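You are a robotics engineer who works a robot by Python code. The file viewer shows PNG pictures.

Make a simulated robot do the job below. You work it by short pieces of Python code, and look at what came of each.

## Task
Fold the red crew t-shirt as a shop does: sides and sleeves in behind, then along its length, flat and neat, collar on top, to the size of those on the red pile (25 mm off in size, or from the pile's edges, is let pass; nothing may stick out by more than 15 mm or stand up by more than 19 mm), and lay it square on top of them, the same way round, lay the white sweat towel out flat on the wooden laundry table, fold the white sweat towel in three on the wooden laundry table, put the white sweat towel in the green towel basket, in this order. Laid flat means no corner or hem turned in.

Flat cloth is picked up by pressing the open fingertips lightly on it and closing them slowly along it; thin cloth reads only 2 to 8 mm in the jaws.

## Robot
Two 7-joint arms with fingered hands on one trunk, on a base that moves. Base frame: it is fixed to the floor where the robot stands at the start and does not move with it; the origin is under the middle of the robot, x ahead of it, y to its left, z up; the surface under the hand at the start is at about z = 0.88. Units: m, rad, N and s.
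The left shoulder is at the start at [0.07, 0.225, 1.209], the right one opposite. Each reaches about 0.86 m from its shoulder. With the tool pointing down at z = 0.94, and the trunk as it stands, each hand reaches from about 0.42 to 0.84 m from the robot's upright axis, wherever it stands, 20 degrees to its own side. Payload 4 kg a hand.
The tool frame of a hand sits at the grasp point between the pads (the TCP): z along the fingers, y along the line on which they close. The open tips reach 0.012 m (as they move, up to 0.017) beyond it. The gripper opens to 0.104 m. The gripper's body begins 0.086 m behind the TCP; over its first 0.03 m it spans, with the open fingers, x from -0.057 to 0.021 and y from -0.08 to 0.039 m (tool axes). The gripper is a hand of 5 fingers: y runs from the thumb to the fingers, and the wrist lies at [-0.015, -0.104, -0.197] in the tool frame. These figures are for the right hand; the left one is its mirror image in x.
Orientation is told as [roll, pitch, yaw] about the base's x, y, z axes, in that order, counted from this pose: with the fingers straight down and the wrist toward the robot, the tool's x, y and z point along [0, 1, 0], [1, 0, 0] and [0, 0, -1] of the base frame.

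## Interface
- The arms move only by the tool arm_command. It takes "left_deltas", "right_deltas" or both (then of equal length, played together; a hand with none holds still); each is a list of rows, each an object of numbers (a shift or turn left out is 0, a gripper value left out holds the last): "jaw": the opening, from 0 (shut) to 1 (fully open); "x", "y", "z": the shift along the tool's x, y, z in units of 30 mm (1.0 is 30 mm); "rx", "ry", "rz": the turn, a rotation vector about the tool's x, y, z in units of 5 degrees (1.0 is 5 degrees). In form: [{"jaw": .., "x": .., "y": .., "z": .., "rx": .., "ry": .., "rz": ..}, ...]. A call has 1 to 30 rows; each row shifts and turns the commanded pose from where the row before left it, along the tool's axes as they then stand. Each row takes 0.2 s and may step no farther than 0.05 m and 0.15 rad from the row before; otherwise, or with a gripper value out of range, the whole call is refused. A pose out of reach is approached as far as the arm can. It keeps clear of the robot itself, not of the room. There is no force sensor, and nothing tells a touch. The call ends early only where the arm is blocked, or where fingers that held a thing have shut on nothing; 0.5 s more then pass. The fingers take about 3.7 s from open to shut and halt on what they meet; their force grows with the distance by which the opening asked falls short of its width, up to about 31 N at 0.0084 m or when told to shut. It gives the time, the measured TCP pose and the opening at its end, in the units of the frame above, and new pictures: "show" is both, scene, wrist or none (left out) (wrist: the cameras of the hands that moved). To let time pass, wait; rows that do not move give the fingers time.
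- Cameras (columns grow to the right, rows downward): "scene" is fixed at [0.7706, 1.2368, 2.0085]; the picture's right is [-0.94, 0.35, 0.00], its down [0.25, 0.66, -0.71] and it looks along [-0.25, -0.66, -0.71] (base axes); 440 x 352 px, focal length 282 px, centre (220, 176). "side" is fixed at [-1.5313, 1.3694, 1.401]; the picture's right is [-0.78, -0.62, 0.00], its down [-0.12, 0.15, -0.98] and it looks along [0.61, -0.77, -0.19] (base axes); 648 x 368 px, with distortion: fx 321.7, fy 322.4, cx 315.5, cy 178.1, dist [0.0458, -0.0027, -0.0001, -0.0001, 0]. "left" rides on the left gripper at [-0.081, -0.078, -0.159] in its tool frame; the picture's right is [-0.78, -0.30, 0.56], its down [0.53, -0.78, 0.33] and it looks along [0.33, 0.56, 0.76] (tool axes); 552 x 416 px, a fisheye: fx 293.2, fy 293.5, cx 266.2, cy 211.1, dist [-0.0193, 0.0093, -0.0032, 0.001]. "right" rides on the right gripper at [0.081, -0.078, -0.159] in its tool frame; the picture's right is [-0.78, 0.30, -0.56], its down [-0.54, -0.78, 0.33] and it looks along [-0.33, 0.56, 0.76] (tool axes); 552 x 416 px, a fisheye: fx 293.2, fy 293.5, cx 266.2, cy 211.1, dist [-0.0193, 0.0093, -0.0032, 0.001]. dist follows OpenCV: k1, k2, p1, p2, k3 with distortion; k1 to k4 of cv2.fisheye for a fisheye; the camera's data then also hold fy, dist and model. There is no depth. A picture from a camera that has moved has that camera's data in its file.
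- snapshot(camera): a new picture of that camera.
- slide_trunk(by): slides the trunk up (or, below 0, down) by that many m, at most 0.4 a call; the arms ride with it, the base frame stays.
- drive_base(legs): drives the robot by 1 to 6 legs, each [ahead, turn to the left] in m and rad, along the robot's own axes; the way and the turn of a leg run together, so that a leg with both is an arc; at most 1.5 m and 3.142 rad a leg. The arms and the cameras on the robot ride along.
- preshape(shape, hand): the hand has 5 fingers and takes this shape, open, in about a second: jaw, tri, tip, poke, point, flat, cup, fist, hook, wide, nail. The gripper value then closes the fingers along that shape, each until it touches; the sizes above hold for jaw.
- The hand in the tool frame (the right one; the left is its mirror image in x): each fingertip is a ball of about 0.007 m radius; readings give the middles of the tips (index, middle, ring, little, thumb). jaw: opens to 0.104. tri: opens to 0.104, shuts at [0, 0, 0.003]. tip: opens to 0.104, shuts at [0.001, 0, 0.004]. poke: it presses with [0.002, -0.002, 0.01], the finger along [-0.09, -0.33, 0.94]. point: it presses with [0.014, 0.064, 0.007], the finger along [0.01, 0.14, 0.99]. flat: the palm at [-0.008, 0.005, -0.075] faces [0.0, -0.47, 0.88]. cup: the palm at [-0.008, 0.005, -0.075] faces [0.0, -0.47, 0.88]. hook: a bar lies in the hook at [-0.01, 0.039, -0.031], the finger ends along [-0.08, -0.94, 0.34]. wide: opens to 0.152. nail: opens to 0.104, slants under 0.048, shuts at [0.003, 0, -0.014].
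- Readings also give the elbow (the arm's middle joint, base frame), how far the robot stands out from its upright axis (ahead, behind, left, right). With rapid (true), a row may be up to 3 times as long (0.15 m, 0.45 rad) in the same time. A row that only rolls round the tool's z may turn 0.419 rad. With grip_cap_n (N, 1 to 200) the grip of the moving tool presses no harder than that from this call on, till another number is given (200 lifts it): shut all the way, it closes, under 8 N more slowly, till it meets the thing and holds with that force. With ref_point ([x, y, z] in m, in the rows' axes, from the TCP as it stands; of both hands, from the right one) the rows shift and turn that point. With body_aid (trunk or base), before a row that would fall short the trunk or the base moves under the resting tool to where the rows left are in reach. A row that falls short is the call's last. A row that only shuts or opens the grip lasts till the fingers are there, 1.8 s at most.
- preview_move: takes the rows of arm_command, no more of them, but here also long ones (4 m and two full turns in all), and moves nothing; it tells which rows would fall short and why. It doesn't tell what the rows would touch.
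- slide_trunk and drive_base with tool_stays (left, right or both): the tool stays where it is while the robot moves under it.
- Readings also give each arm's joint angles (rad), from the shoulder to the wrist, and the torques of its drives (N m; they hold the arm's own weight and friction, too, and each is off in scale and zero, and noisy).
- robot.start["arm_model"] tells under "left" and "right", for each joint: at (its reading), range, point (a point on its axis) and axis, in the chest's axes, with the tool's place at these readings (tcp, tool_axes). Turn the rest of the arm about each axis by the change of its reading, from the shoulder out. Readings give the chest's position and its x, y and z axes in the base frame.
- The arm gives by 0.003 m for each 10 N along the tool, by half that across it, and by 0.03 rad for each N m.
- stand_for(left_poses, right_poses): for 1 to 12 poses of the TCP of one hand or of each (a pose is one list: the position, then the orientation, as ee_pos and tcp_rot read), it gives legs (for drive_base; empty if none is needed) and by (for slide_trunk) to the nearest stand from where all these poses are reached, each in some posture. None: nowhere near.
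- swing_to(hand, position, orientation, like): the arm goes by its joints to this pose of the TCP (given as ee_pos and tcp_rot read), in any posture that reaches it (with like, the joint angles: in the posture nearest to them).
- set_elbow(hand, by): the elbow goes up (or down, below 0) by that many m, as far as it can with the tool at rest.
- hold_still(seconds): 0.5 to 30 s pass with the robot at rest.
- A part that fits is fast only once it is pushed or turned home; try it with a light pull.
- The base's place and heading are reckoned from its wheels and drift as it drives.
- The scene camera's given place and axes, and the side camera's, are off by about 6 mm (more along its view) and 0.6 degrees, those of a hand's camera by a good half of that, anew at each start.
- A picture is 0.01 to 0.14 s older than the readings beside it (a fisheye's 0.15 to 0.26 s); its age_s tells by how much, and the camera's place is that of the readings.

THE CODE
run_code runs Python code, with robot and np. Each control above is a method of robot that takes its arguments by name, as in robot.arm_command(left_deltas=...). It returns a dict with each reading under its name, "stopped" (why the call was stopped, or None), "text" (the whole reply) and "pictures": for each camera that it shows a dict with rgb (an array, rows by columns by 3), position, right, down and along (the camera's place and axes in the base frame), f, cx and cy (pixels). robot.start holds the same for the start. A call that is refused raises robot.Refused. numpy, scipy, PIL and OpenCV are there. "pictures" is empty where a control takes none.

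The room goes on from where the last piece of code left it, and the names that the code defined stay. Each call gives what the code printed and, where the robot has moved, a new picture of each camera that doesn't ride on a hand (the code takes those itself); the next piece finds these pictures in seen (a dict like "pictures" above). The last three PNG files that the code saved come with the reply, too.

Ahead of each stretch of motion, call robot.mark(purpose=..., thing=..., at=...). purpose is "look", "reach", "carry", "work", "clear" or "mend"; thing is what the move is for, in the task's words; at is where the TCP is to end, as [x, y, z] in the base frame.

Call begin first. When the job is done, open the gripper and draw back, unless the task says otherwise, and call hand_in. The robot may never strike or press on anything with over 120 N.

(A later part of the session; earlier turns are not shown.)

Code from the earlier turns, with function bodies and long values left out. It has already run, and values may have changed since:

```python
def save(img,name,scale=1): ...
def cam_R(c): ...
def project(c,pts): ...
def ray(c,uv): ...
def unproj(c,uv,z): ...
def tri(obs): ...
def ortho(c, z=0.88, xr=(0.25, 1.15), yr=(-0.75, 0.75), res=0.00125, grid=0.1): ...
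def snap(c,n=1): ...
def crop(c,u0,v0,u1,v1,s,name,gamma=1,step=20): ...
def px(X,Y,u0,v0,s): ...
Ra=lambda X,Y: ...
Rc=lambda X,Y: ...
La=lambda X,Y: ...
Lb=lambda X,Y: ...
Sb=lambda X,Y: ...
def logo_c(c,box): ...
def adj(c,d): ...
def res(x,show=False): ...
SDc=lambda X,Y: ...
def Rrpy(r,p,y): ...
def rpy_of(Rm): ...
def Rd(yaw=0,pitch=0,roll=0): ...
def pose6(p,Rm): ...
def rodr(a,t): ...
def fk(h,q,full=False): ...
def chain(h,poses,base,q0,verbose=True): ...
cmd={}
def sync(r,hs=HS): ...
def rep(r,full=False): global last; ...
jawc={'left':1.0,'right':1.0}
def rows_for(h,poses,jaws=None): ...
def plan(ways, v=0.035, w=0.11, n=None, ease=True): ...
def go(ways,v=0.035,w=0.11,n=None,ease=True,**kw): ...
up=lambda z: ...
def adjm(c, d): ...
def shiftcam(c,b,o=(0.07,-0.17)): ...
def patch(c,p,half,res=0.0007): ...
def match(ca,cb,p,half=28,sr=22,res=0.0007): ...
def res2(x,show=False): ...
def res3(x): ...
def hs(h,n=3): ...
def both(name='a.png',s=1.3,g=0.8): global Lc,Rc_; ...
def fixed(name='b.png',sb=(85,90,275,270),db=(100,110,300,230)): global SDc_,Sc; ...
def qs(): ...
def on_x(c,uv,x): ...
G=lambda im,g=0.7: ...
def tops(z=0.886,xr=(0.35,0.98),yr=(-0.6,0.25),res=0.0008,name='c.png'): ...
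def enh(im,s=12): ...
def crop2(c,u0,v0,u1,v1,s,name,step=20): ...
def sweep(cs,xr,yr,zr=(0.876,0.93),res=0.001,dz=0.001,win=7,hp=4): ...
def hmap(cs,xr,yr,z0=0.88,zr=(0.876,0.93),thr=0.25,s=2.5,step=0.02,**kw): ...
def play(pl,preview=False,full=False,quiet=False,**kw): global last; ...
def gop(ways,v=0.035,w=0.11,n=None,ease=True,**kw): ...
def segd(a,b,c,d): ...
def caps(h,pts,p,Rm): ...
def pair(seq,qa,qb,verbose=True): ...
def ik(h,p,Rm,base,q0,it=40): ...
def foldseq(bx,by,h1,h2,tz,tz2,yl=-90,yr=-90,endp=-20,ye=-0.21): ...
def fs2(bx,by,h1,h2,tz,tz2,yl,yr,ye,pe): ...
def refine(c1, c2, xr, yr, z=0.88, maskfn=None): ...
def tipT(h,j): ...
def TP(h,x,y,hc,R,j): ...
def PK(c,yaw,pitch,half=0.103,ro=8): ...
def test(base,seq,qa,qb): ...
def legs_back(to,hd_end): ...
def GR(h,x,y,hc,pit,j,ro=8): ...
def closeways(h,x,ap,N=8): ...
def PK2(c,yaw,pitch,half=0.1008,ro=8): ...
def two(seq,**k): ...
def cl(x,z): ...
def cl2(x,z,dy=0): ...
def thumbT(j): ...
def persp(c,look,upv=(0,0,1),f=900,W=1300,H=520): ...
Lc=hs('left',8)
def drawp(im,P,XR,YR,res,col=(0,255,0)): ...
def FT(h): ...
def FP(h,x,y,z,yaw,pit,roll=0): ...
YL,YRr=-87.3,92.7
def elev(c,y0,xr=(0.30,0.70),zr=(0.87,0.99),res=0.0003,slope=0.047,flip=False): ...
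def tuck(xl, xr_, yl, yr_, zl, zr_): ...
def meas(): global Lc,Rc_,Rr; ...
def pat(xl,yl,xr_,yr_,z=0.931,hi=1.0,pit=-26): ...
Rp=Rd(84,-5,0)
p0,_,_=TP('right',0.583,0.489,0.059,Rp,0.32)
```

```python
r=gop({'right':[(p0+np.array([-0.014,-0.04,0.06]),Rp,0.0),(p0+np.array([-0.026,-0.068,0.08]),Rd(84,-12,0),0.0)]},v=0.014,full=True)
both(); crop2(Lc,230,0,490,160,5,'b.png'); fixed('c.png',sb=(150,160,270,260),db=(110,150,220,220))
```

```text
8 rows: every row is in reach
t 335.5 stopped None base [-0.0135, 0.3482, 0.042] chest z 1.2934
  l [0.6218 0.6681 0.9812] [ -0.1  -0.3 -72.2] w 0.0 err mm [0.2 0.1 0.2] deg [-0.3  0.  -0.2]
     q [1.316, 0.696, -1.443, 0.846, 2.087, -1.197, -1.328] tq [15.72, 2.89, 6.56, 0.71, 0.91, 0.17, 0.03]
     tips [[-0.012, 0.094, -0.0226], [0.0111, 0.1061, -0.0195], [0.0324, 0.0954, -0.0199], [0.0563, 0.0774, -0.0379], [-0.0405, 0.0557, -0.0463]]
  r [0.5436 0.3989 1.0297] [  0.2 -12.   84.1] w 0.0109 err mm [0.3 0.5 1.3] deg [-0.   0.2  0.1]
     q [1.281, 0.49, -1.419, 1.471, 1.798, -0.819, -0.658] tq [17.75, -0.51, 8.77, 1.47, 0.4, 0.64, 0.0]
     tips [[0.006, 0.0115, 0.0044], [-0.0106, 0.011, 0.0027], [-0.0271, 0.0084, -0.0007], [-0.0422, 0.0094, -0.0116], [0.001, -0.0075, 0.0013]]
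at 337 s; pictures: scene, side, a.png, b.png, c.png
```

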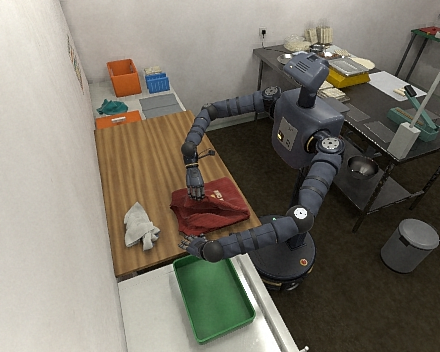

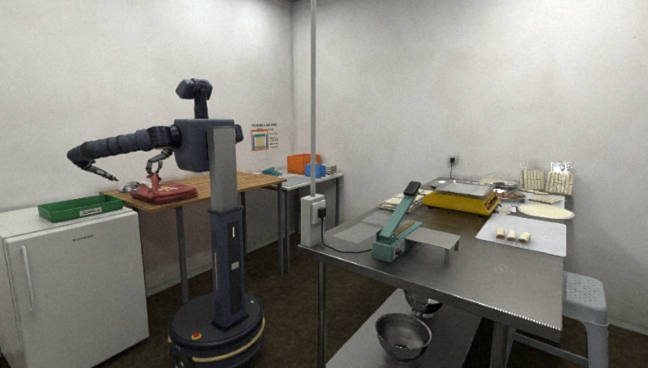

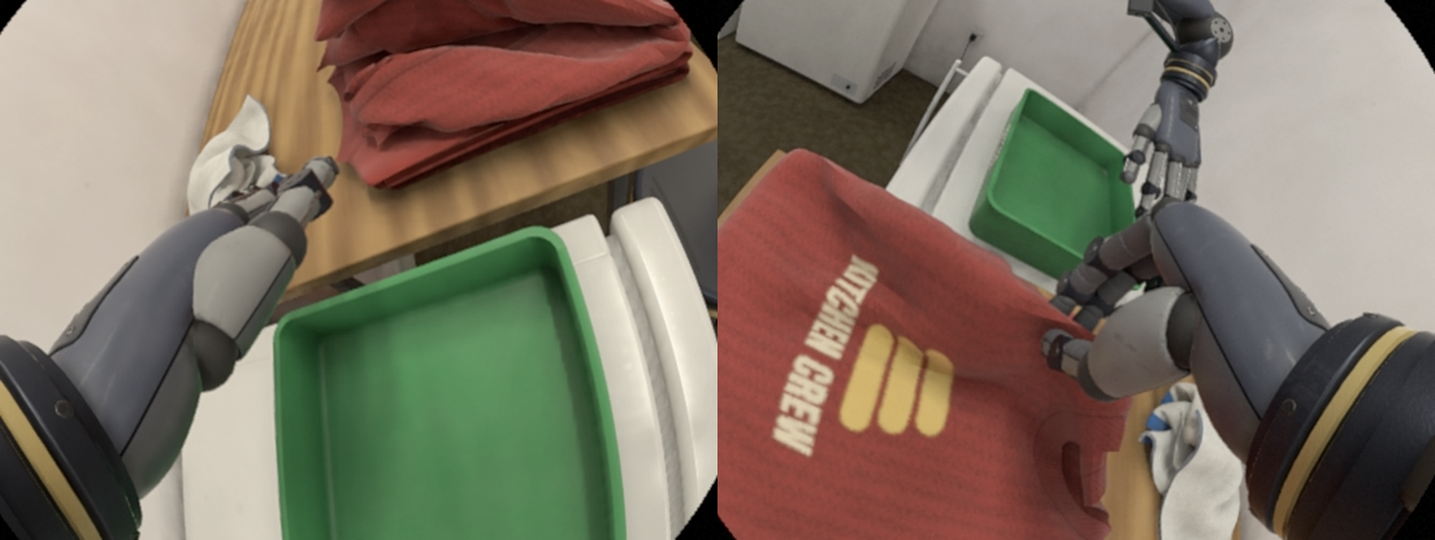

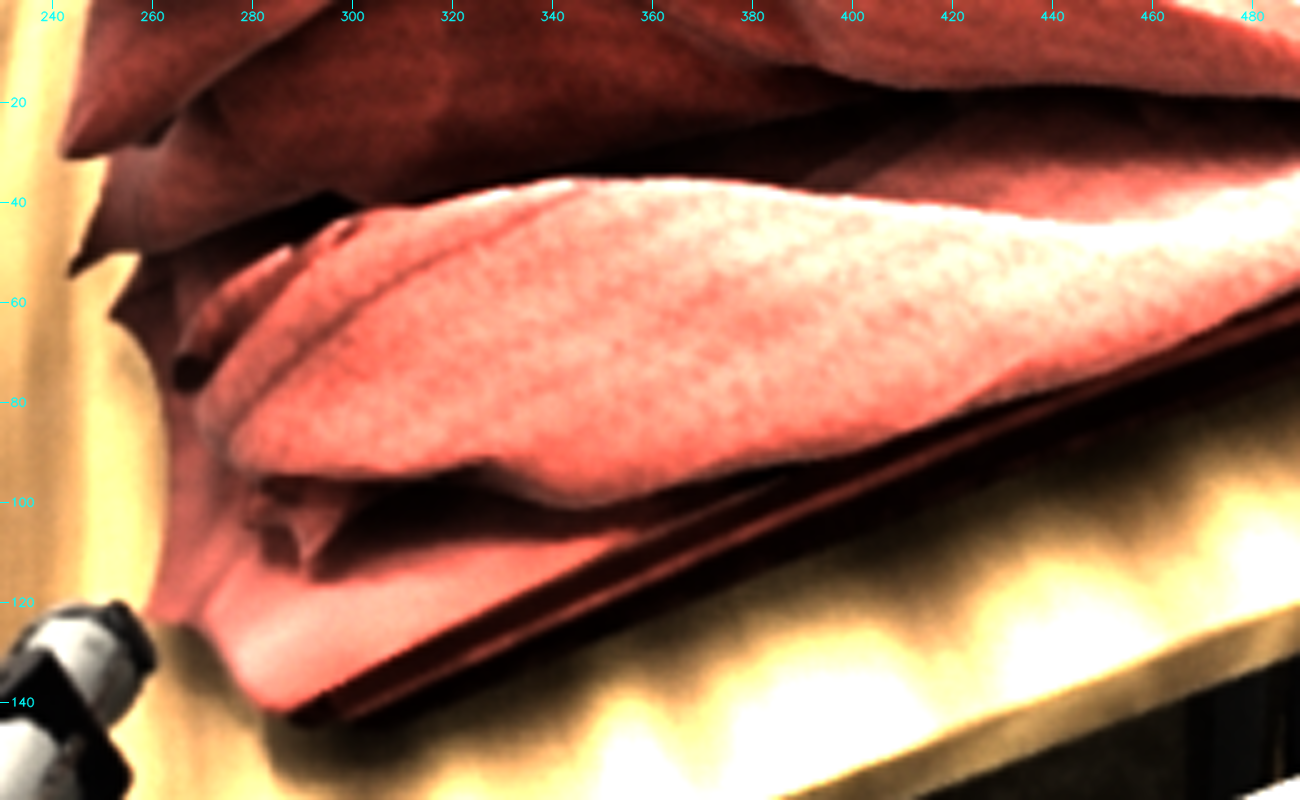

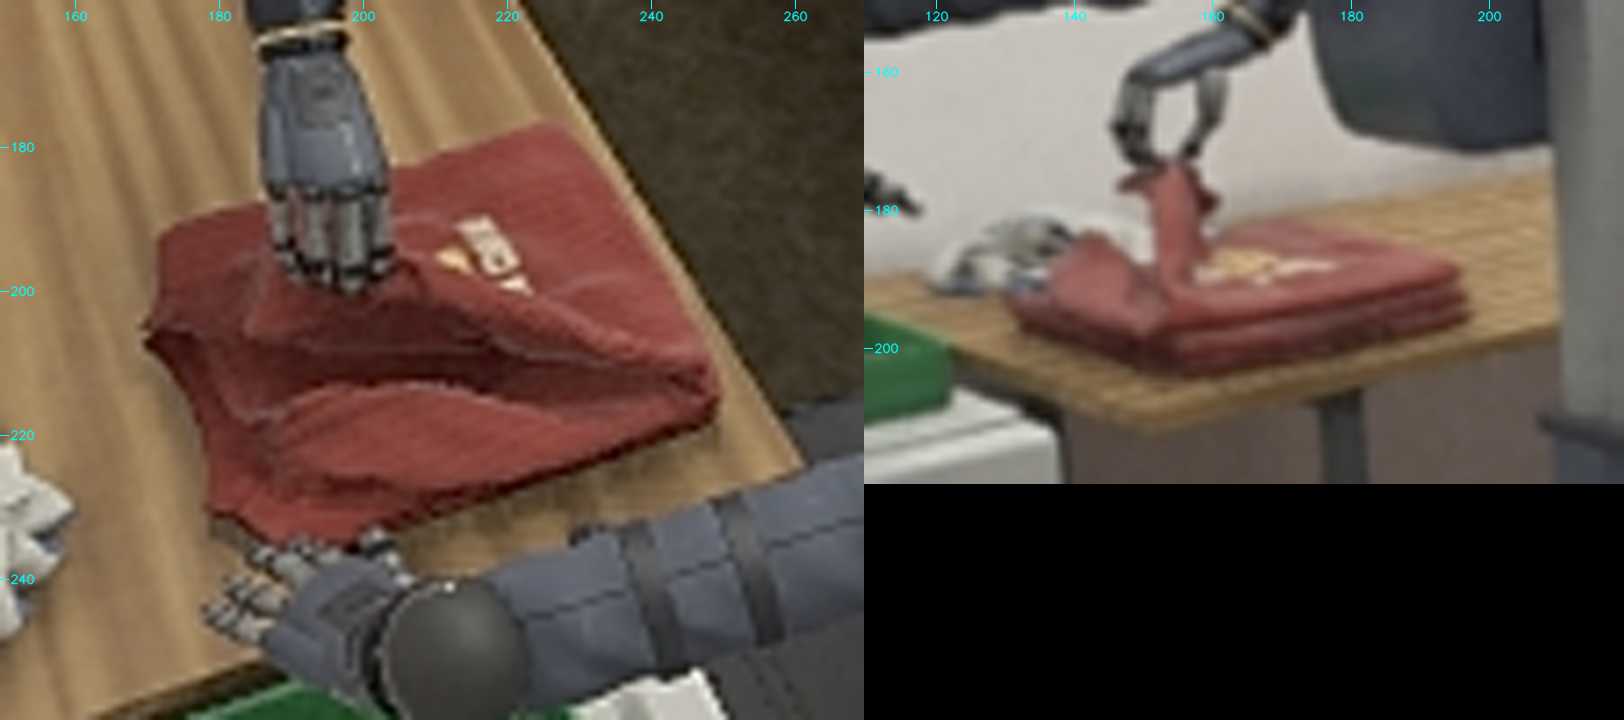

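```python
La_=hs('left',8)
robot.mark(purpose='look',thing='red crew t-shirt',at=[0.64,0.60,1.02])
r=gop({'left':[FP('left',0.685,0.535,1.02,-68,8)]})
Lb_=hs('left',8)
Lb2=refine(La_,Lb_,(0.36,0.95),(0.3,0.56))
save(hmap([La_,Lb2],(0.34,0.70),(0.36,0.55),z0=0.914,zr=(0.905,0.995)),'a.png')
crop2(Lb_,230,0,520,180,4.5,'b.png')
print(La_['position'],Lb_['position'])
```

```text
4 rows: every row is in reach
t 341.1 stopped None base [-0.0135, 0.3482, 0.042] chest z 1.2946
  l [0.6349 0.631  1.0169] [  0.1   7.8 -68. ] w 0.0 err mm [ 0.6 -0.2  0.9] deg [-0.2 -0.2 -0. ]
  r [0.5438 0.3988 1.0294] [  0.2 -12.   84.1] w 0.0109 err mm [0.5 0.4 1. ] deg [-0.   0.2  0.1]
refine 5730 [-0.8  0.7  1.   1.9 -2.  -1.1]
[0.51919872 0.71723224 1.13438024] [0.53683554 0.651926   1.17873021]
at 342 s; pictures: scene, side, a.png, b.png
```

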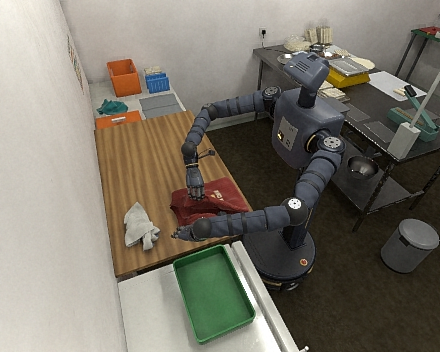

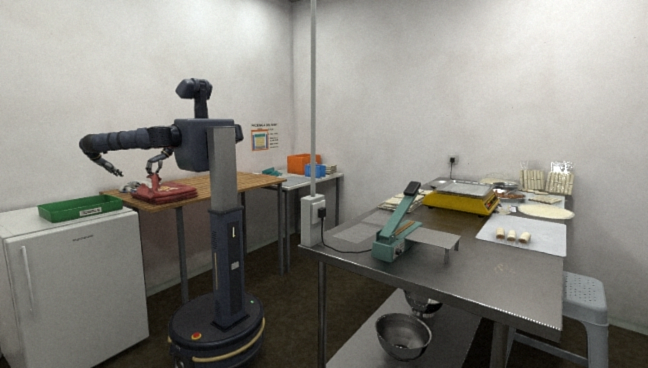

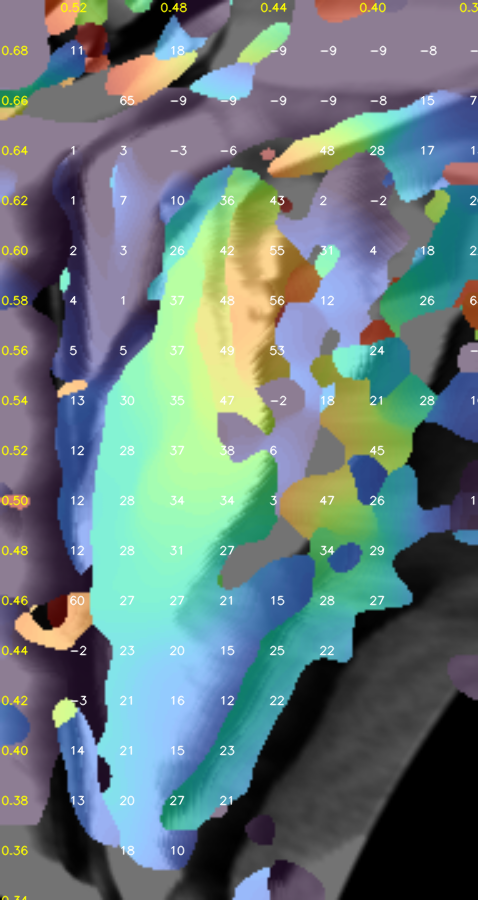

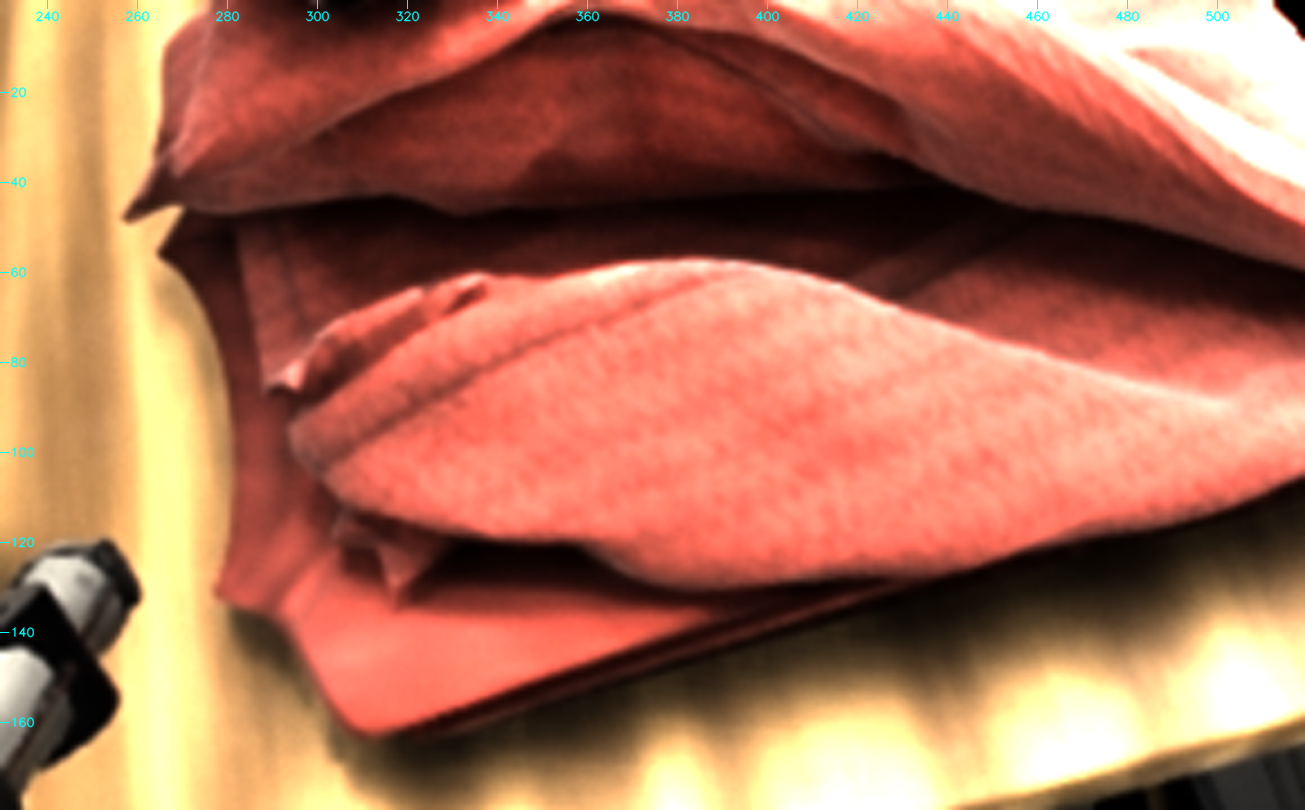

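```python
r=robot.preshape(shape='jaw',hand='left'); sync(r); jawc['left']=1.0; jawc['right']=0.0
robot.mark(purpose='mend',thing='red crew t-shirt',at=[0.60,0.50,1.06])
W={'right':[(np.array([0.532,0.37,1.024]),Rd(84,-23,0),0.0),(np.array([0.521,0.345,1.008]),Rd(84,-34,0),0.0)],
   'left':[(np.array([0.625,0.58,1.06]),Rd(-72,9,0),0.65),(np.array([0.61,0.515,1.06]),Rd(-75,10,0),0.35)]}
r=gop(W,v=0.02,full=True)
both(); La_=hs('left',8); crop2(La_,230,40,520,300,4,'b.png')
```

```text
14 rows: every row is in reach
t 348.5 stopped None base [-0.0135, 0.3482, 0.042] chest z 1.293
  l [0.61   0.5148 1.0595] [  0.2  10.3 -75. ] w 0.0371 err mm [ 0.  -0.2 -0.5] deg [ 0.3 -0.1 -0. ]
     q [1.56, 0.524, -1.62, 1.154, 1.909, -1.175, -0.798] tq [15.97, 0.17, 7.53, -0.36, 0.4, 0.44, 0.0]
     tips [[-0.0062, 0.0247, 0.0045], [0.0105, 0.0252, 0.0041], [0.0269, 0.026, -0.0002], [0.043, 0.0276, -0.0119], [-0.0003, -0.0259, 0.0027]]
  r [0.521  0.3455 1.0079] [  0.1 -33.9  83.9] w 0.0109 err mm [-0.   0.5 -0.1] deg [-0.1  0.1 -0.1]
     q [0.888, 0.702, -1.122, 1.564, 2.161, -0.719, -1.22] tq [15.75, 1.27, 7.86, 2.82, 0.58, 0.3, 0.04]
     tips [[0.006, 0.0115, 0.0044], [-0.0106, 0.011, 0.0027], [-0.0271, 0.0084, -0.0007], [-0.0422, 0.0094, -0.0116], [0.0006, -0.0057, 0.0006]]
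at 350 s; pictures: scene, side, a.png, b.png
```

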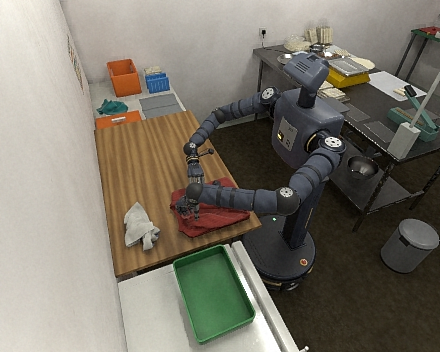

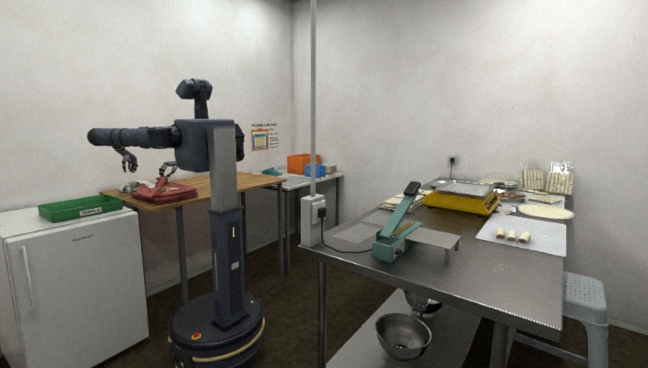

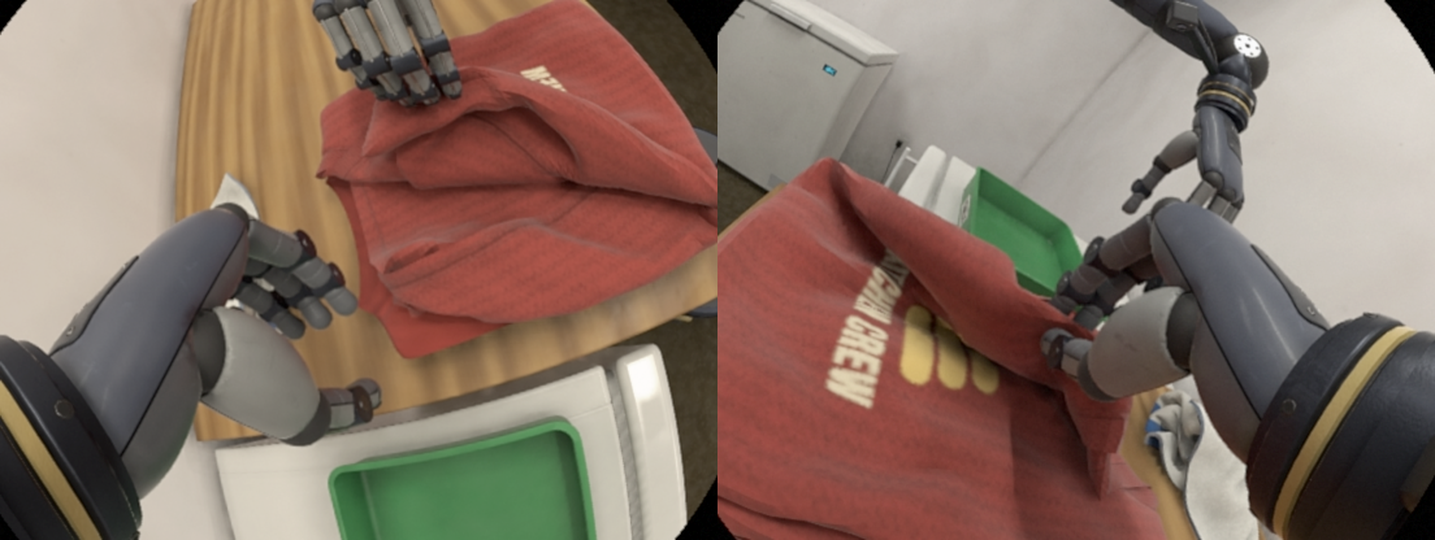

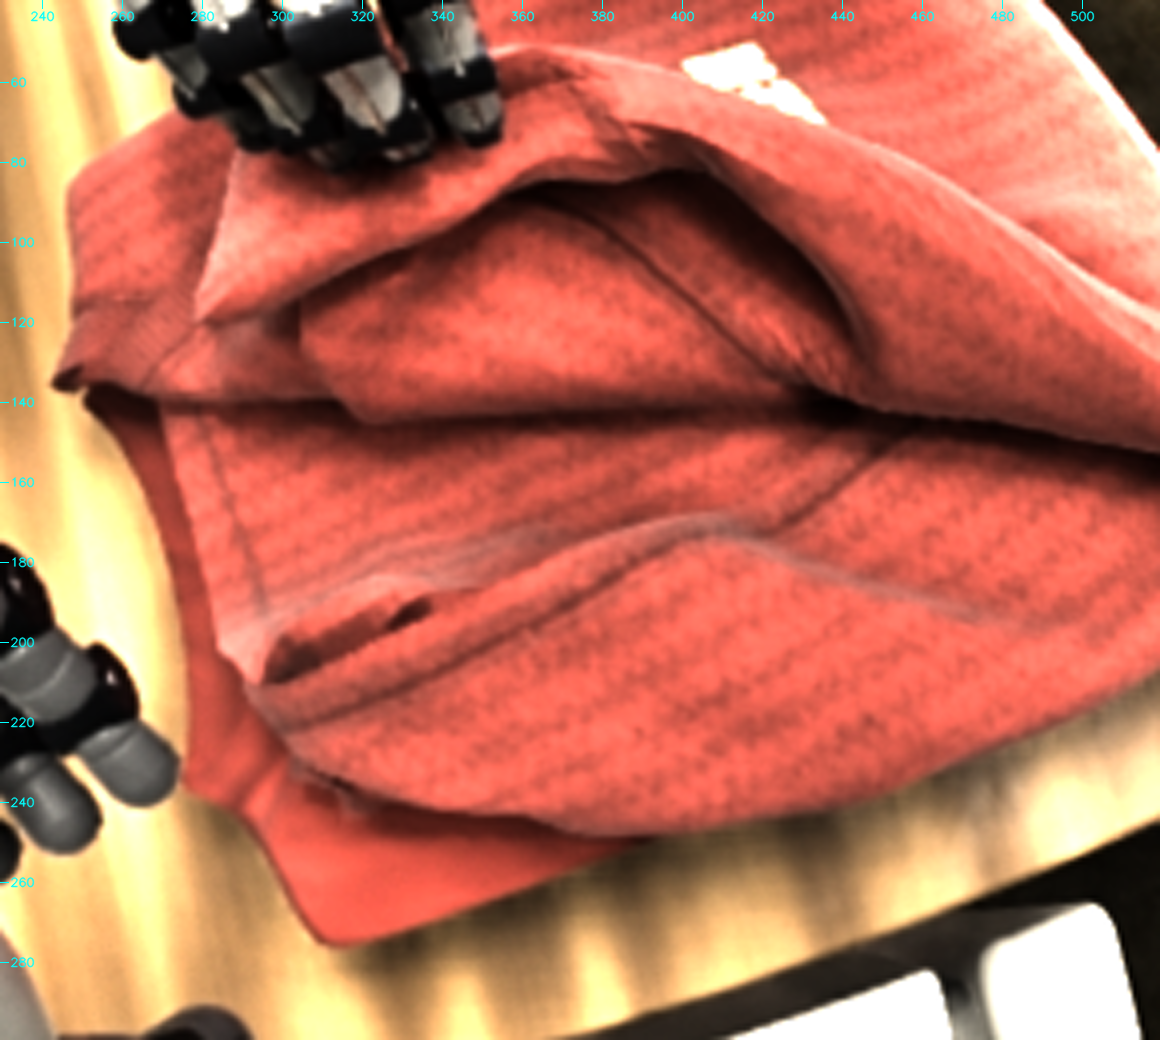

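```python
r=gop({'left':[(np.array([0.635,0.465,1.035]),Rd(-78,8,0),0.35)]},v=0.025)
Lb_=hs('left',10)
Lb2=refine(La_,Lb_,(0.36,0.95),(0.0,0.56))
save(hmap([La_,Lb2],(0.36,0.70),(0.33,0.55),z0=0.914,zr=(0.905,0.995)),'a.png')
crop2(Lb_,270,170,480,340,6,'b.png')
print(La_['position'],Lb_['position'])
```

```text
5 rows: every row is in reach
t 353.5 stopped None base [-0.0135, 0.3482, 0.042] chest z 1.3009
  l [0.635  0.4639 1.0341] [  0.    8.  -77.9] w 0.0371 err mm [ 0.  -1.1 -0.9] deg [0.  0.  0.1]
  r [0.5211 0.3452 1.0077] [  0.1 -33.9  83.9] w 0.0109 err mm [ 0.1  0.2 -0.3] deg [-0.1  0.1 -0.1]
refine 18440 [ 1.  -1.   1.3  2.7  2.2  1.1]
[0.51696374 0.53937505 1.22366722] [0.54211676 0.50022813 1.19632391]
at 354 s; pictures: scene, side, a.png, b.png
```

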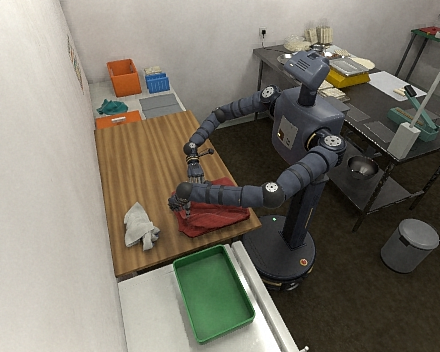

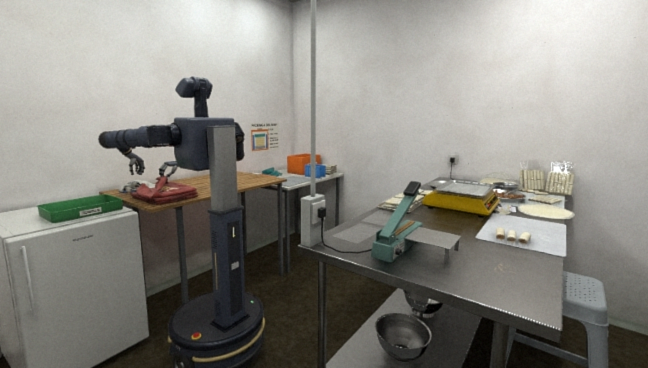

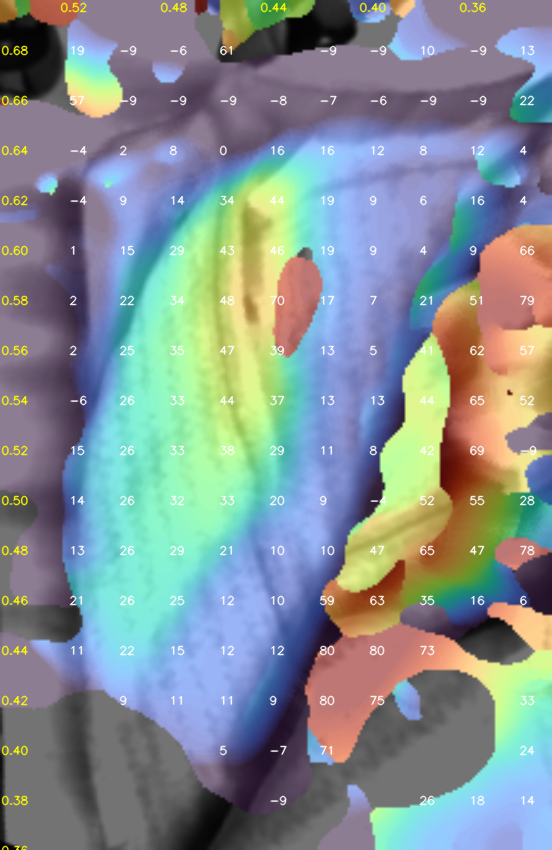

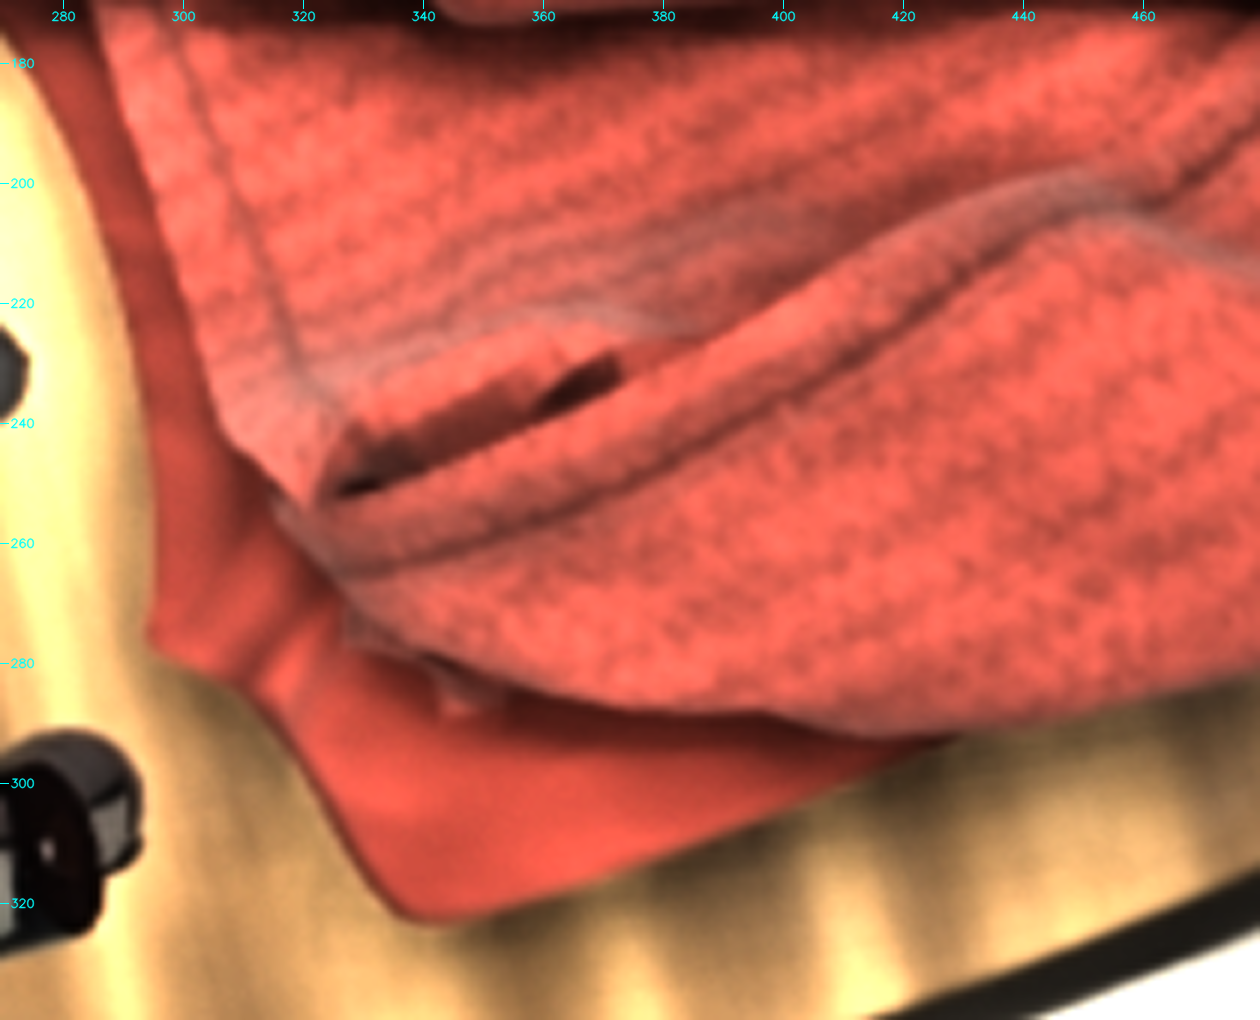

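```python
Rq=Rd(-87,4,0)
w=[TP('left',0.606,0.4435,0.095,Rq,0.39),TP('left',0.606,0.4435,0.053,Rq,0.39)]
robot.mark(purpose='mend',thing='red crew t-shirt',at=[float(v) for v in w[1][0]])
r=gop({'left':w},v=0.015,full=True)
both(); crop2(Lc,200,170,450,380,4.5,'b.png')
```

```text
9 rows: every row is in reach
t 356.3 stopped None base [-0.0135, 0.3482, 0.042] chest z 1.2995
  l [0.5929 0.4699 0.9456] [ -0.1   4.4 -86.8] w 0.0402 err mm [-0.4  0.1 -0.8] deg [0.4 0.1 0.2]
     q [1.306, 0.431, -1.567, 1.044, 1.934, -1.056, -1.119] tq [15.37, 1.07, 7.05, 0.31, 0.57, 0.27, -0.11]
     tips [[-0.006, 0.0272, 0.004], [0.0121, 0.027, 0.0037], [0.0273, 0.0272, 0.0005], [0.042, 0.0307, -0.0116], [0.0, -0.0286, 0.0031]]
  r [0.5211 0.3452 1.0078] [  0.1 -33.9  83.9] w 0.0109 err mm [ 0.1  0.2 -0.2] deg [-0.1  0.1 -0.1]
     q [0.876, 0.695, -1.121, 1.552, 2.164, -0.721, -1.237] tq [15.08, 1.62, 8.25, 2.91, 0.65, 0.38, 0.0]
     tips [[0.006, 0.0115, 0.0044], [-0.0106, 0.011, 0.0027], [-0.0271, 0.0084, -0.0007], [-0.0422, 0.0094, -0.0116], [0.0006, -0.0057, 0.0006]]
at 356 s; pictures: scene, side, a.png, b.png
```

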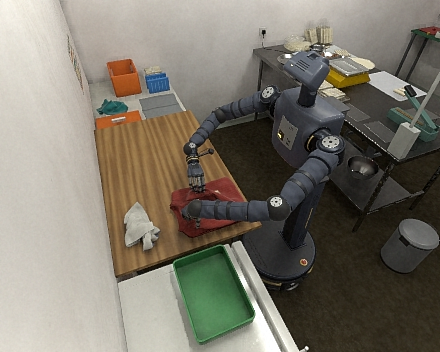

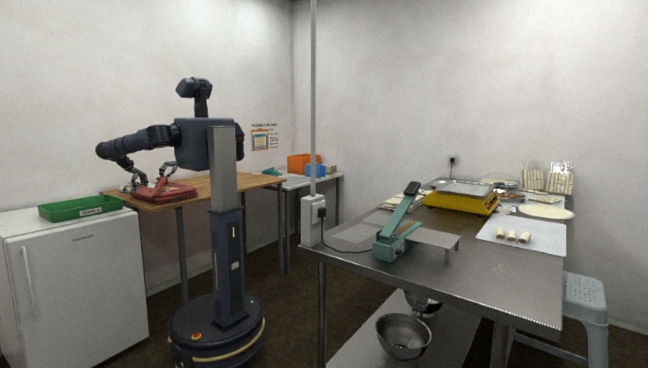

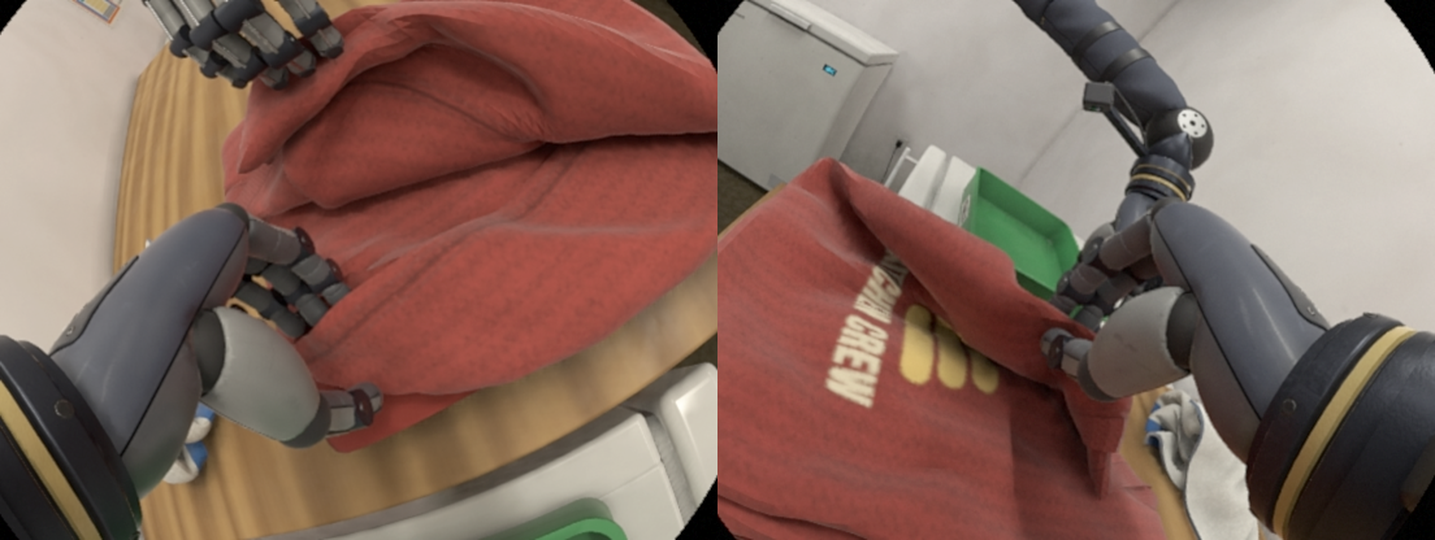

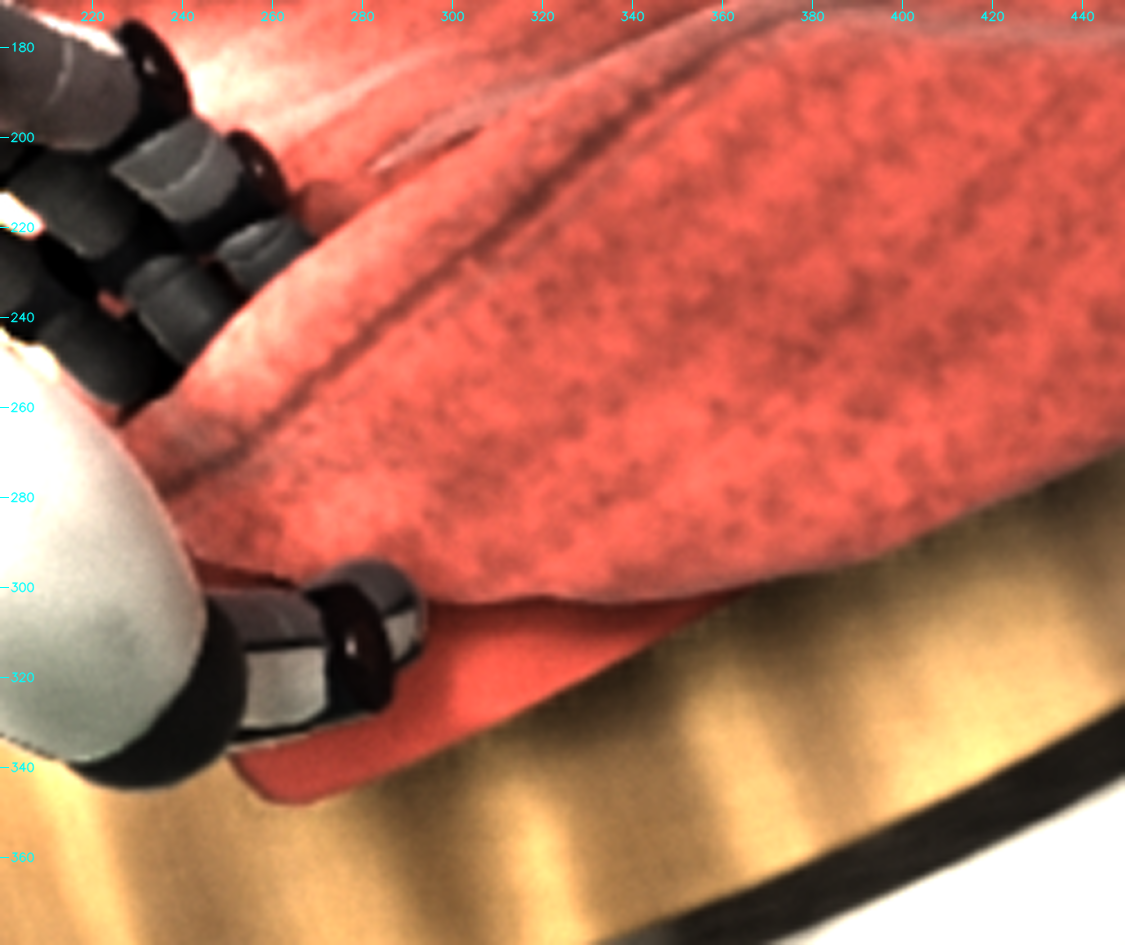

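```python
pq,_=cmd['left']
r=go({'left':[(pq+np.array([0,0.001,0.004]),Rq,0.2),(pq+np.array([0,0.001,0.008]),Rq,0.0)]},n=8,ease=False,grip_cap_n=10,full=True)
both(); crop2(Lc,200,170,450,380,4.5,'b.png')
```

```text
t 358.4 stopped None base [-0.0135, 0.3482, 0.042] chest z 1.2995
  l [0.5933 0.4708 0.9536] [ -0.1   4.4 -86.8] w 0.0129 err mm [-0.   0.  -0.8] deg [0.4 0.1 0.2]
     q [1.318, 0.438, -1.562, 1.056, 1.932, -1.068, -1.107] tq [15.92, 0.66, 7.12, 0.98, 0.67, 0.3, -0.06]
     tips [[-0.0058, 0.0102, 0.0039], [0.0106, 0.0119, 0.0022], [0.0267, 0.0096, -0.0004], [0.0432, 0.012, -0.0121], [-0.0006, -0.0048, 0.0008]]
  r [0.5211 0.3453 1.0078] [  0.1 -33.9  83.9] w 0.0109 err mm [ 0.1  0.3 -0.2] deg [-0.1  0.1 -0.1]
     q [0.876, 0.695, -1.121, 1.552, 2.164, -0.721, -1.237] tq [14.97, 1.89, 7.88, 3.17, 0.6, 0.36, 0.03]
     tips [[0.006, 0.0115, 0.0044], [-0.0106, 0.011, 0.0027], [-0.0271, 0.0084, -0.0007], [-0.0422, 0.0094, -0.0116], [0.0006, -0.0057, 0.0006]]
at 359 s; pictures: scene, side, a.png, b.png
```

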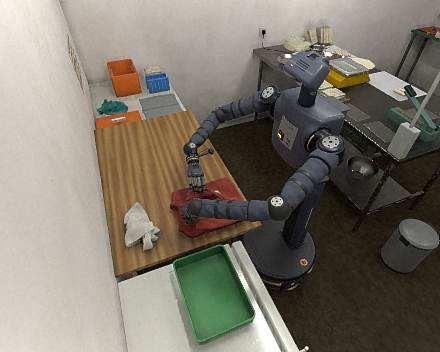

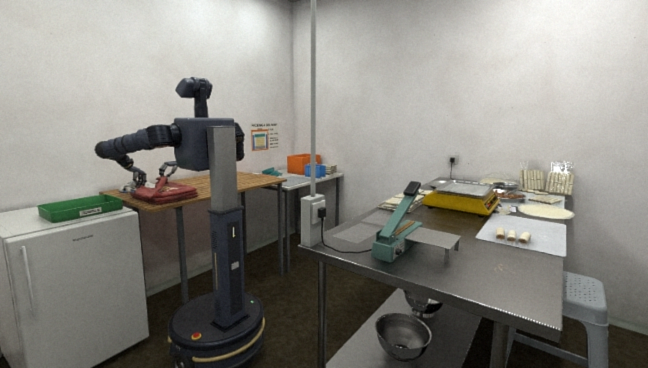

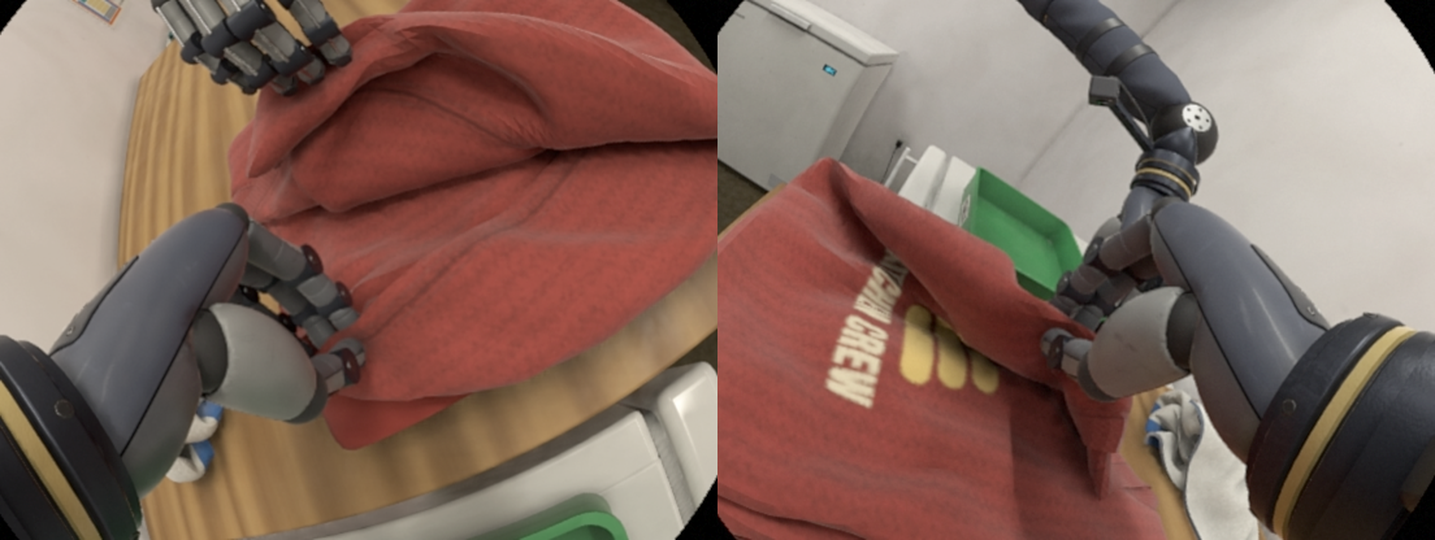

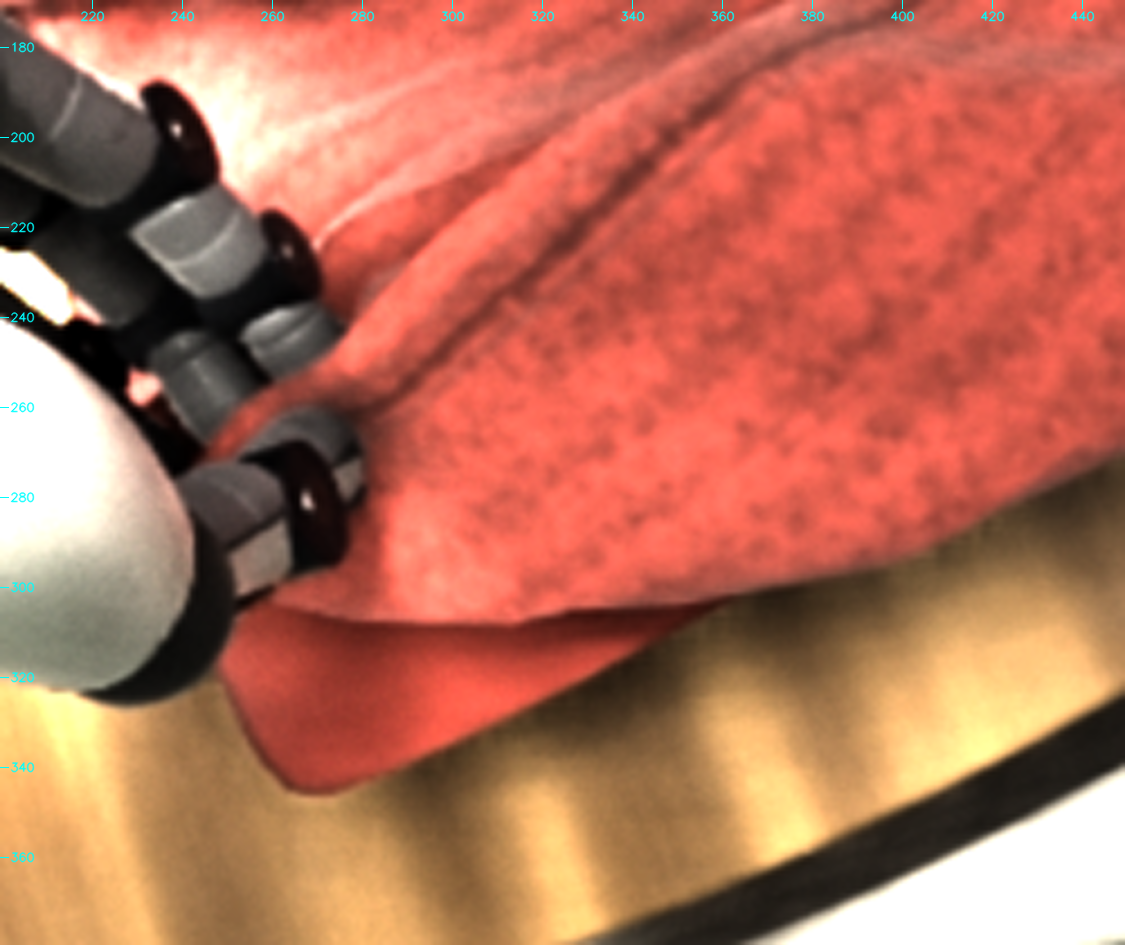

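```python
robot.mark(purpose='mend',thing='red crew t-shirt',at=[0.575,0.545,0.995])
r=gop({'left':[(np.array([0.588,0.50,0.978]),Rq,0.0),(np.array([0.576,0.543,0.995]),Rd(-80,0,0),0.0)]},v=0.014,full=True)
both(); fixed('c.png',sb=(150,160,270,260),db=(110,150,220,220)); crop2(Lc,200,60,520,380,3.5,'b.png')
```

```text
9 rows: every row is in reach
t 360.8 stopped None base [-0.0135, 0.3482, 0.042] chest z 1.2991
  l [0.5752 0.5431 0.9947] [ -0.2   0.2 -80. ] w 0.0094 err mm [-0.8  0.1 -0.3] deg [0.2 0.3 0. ]
     q [1.346, 0.698, -1.527, 1.269, 1.991, -1.047, -1.052] tq [14.8, 2.39, 7.93, 0.97, 0.79, 0.24, -0.08]
     tips [[-0.0058, 0.0102, 0.0039], [0.0111, 0.0096, 0.0035], [0.0274, 0.0067, 0.0002], [0.0429, 0.0098, -0.0113], [-0.0006, -0.0044, 0.0002]]
  r [0.521  0.3455 1.0078] [  0.1 -33.9  83.9] w 0.0109 err mm [-0.   0.5 -0.2] deg [-0.1  0.1 -0.1]
     q [0.878, 0.695, -1.121, 1.553, 2.164, -0.721, -1.237] tq [15.31, 1.7, 7.76, 3.02, 0.63, 0.4, 0.03]
     tips [[0.006, 0.0115, 0.0044], [-0.0106, 0.011, 0.0027], [-0.0271, 0.0084, -0.0007], [-0.0422, 0.0094, -0.0116], [0.0006, -0.0057, 0.0006]]
at 362 s; pictures: scene, side, a.png, c.png, b.png
```

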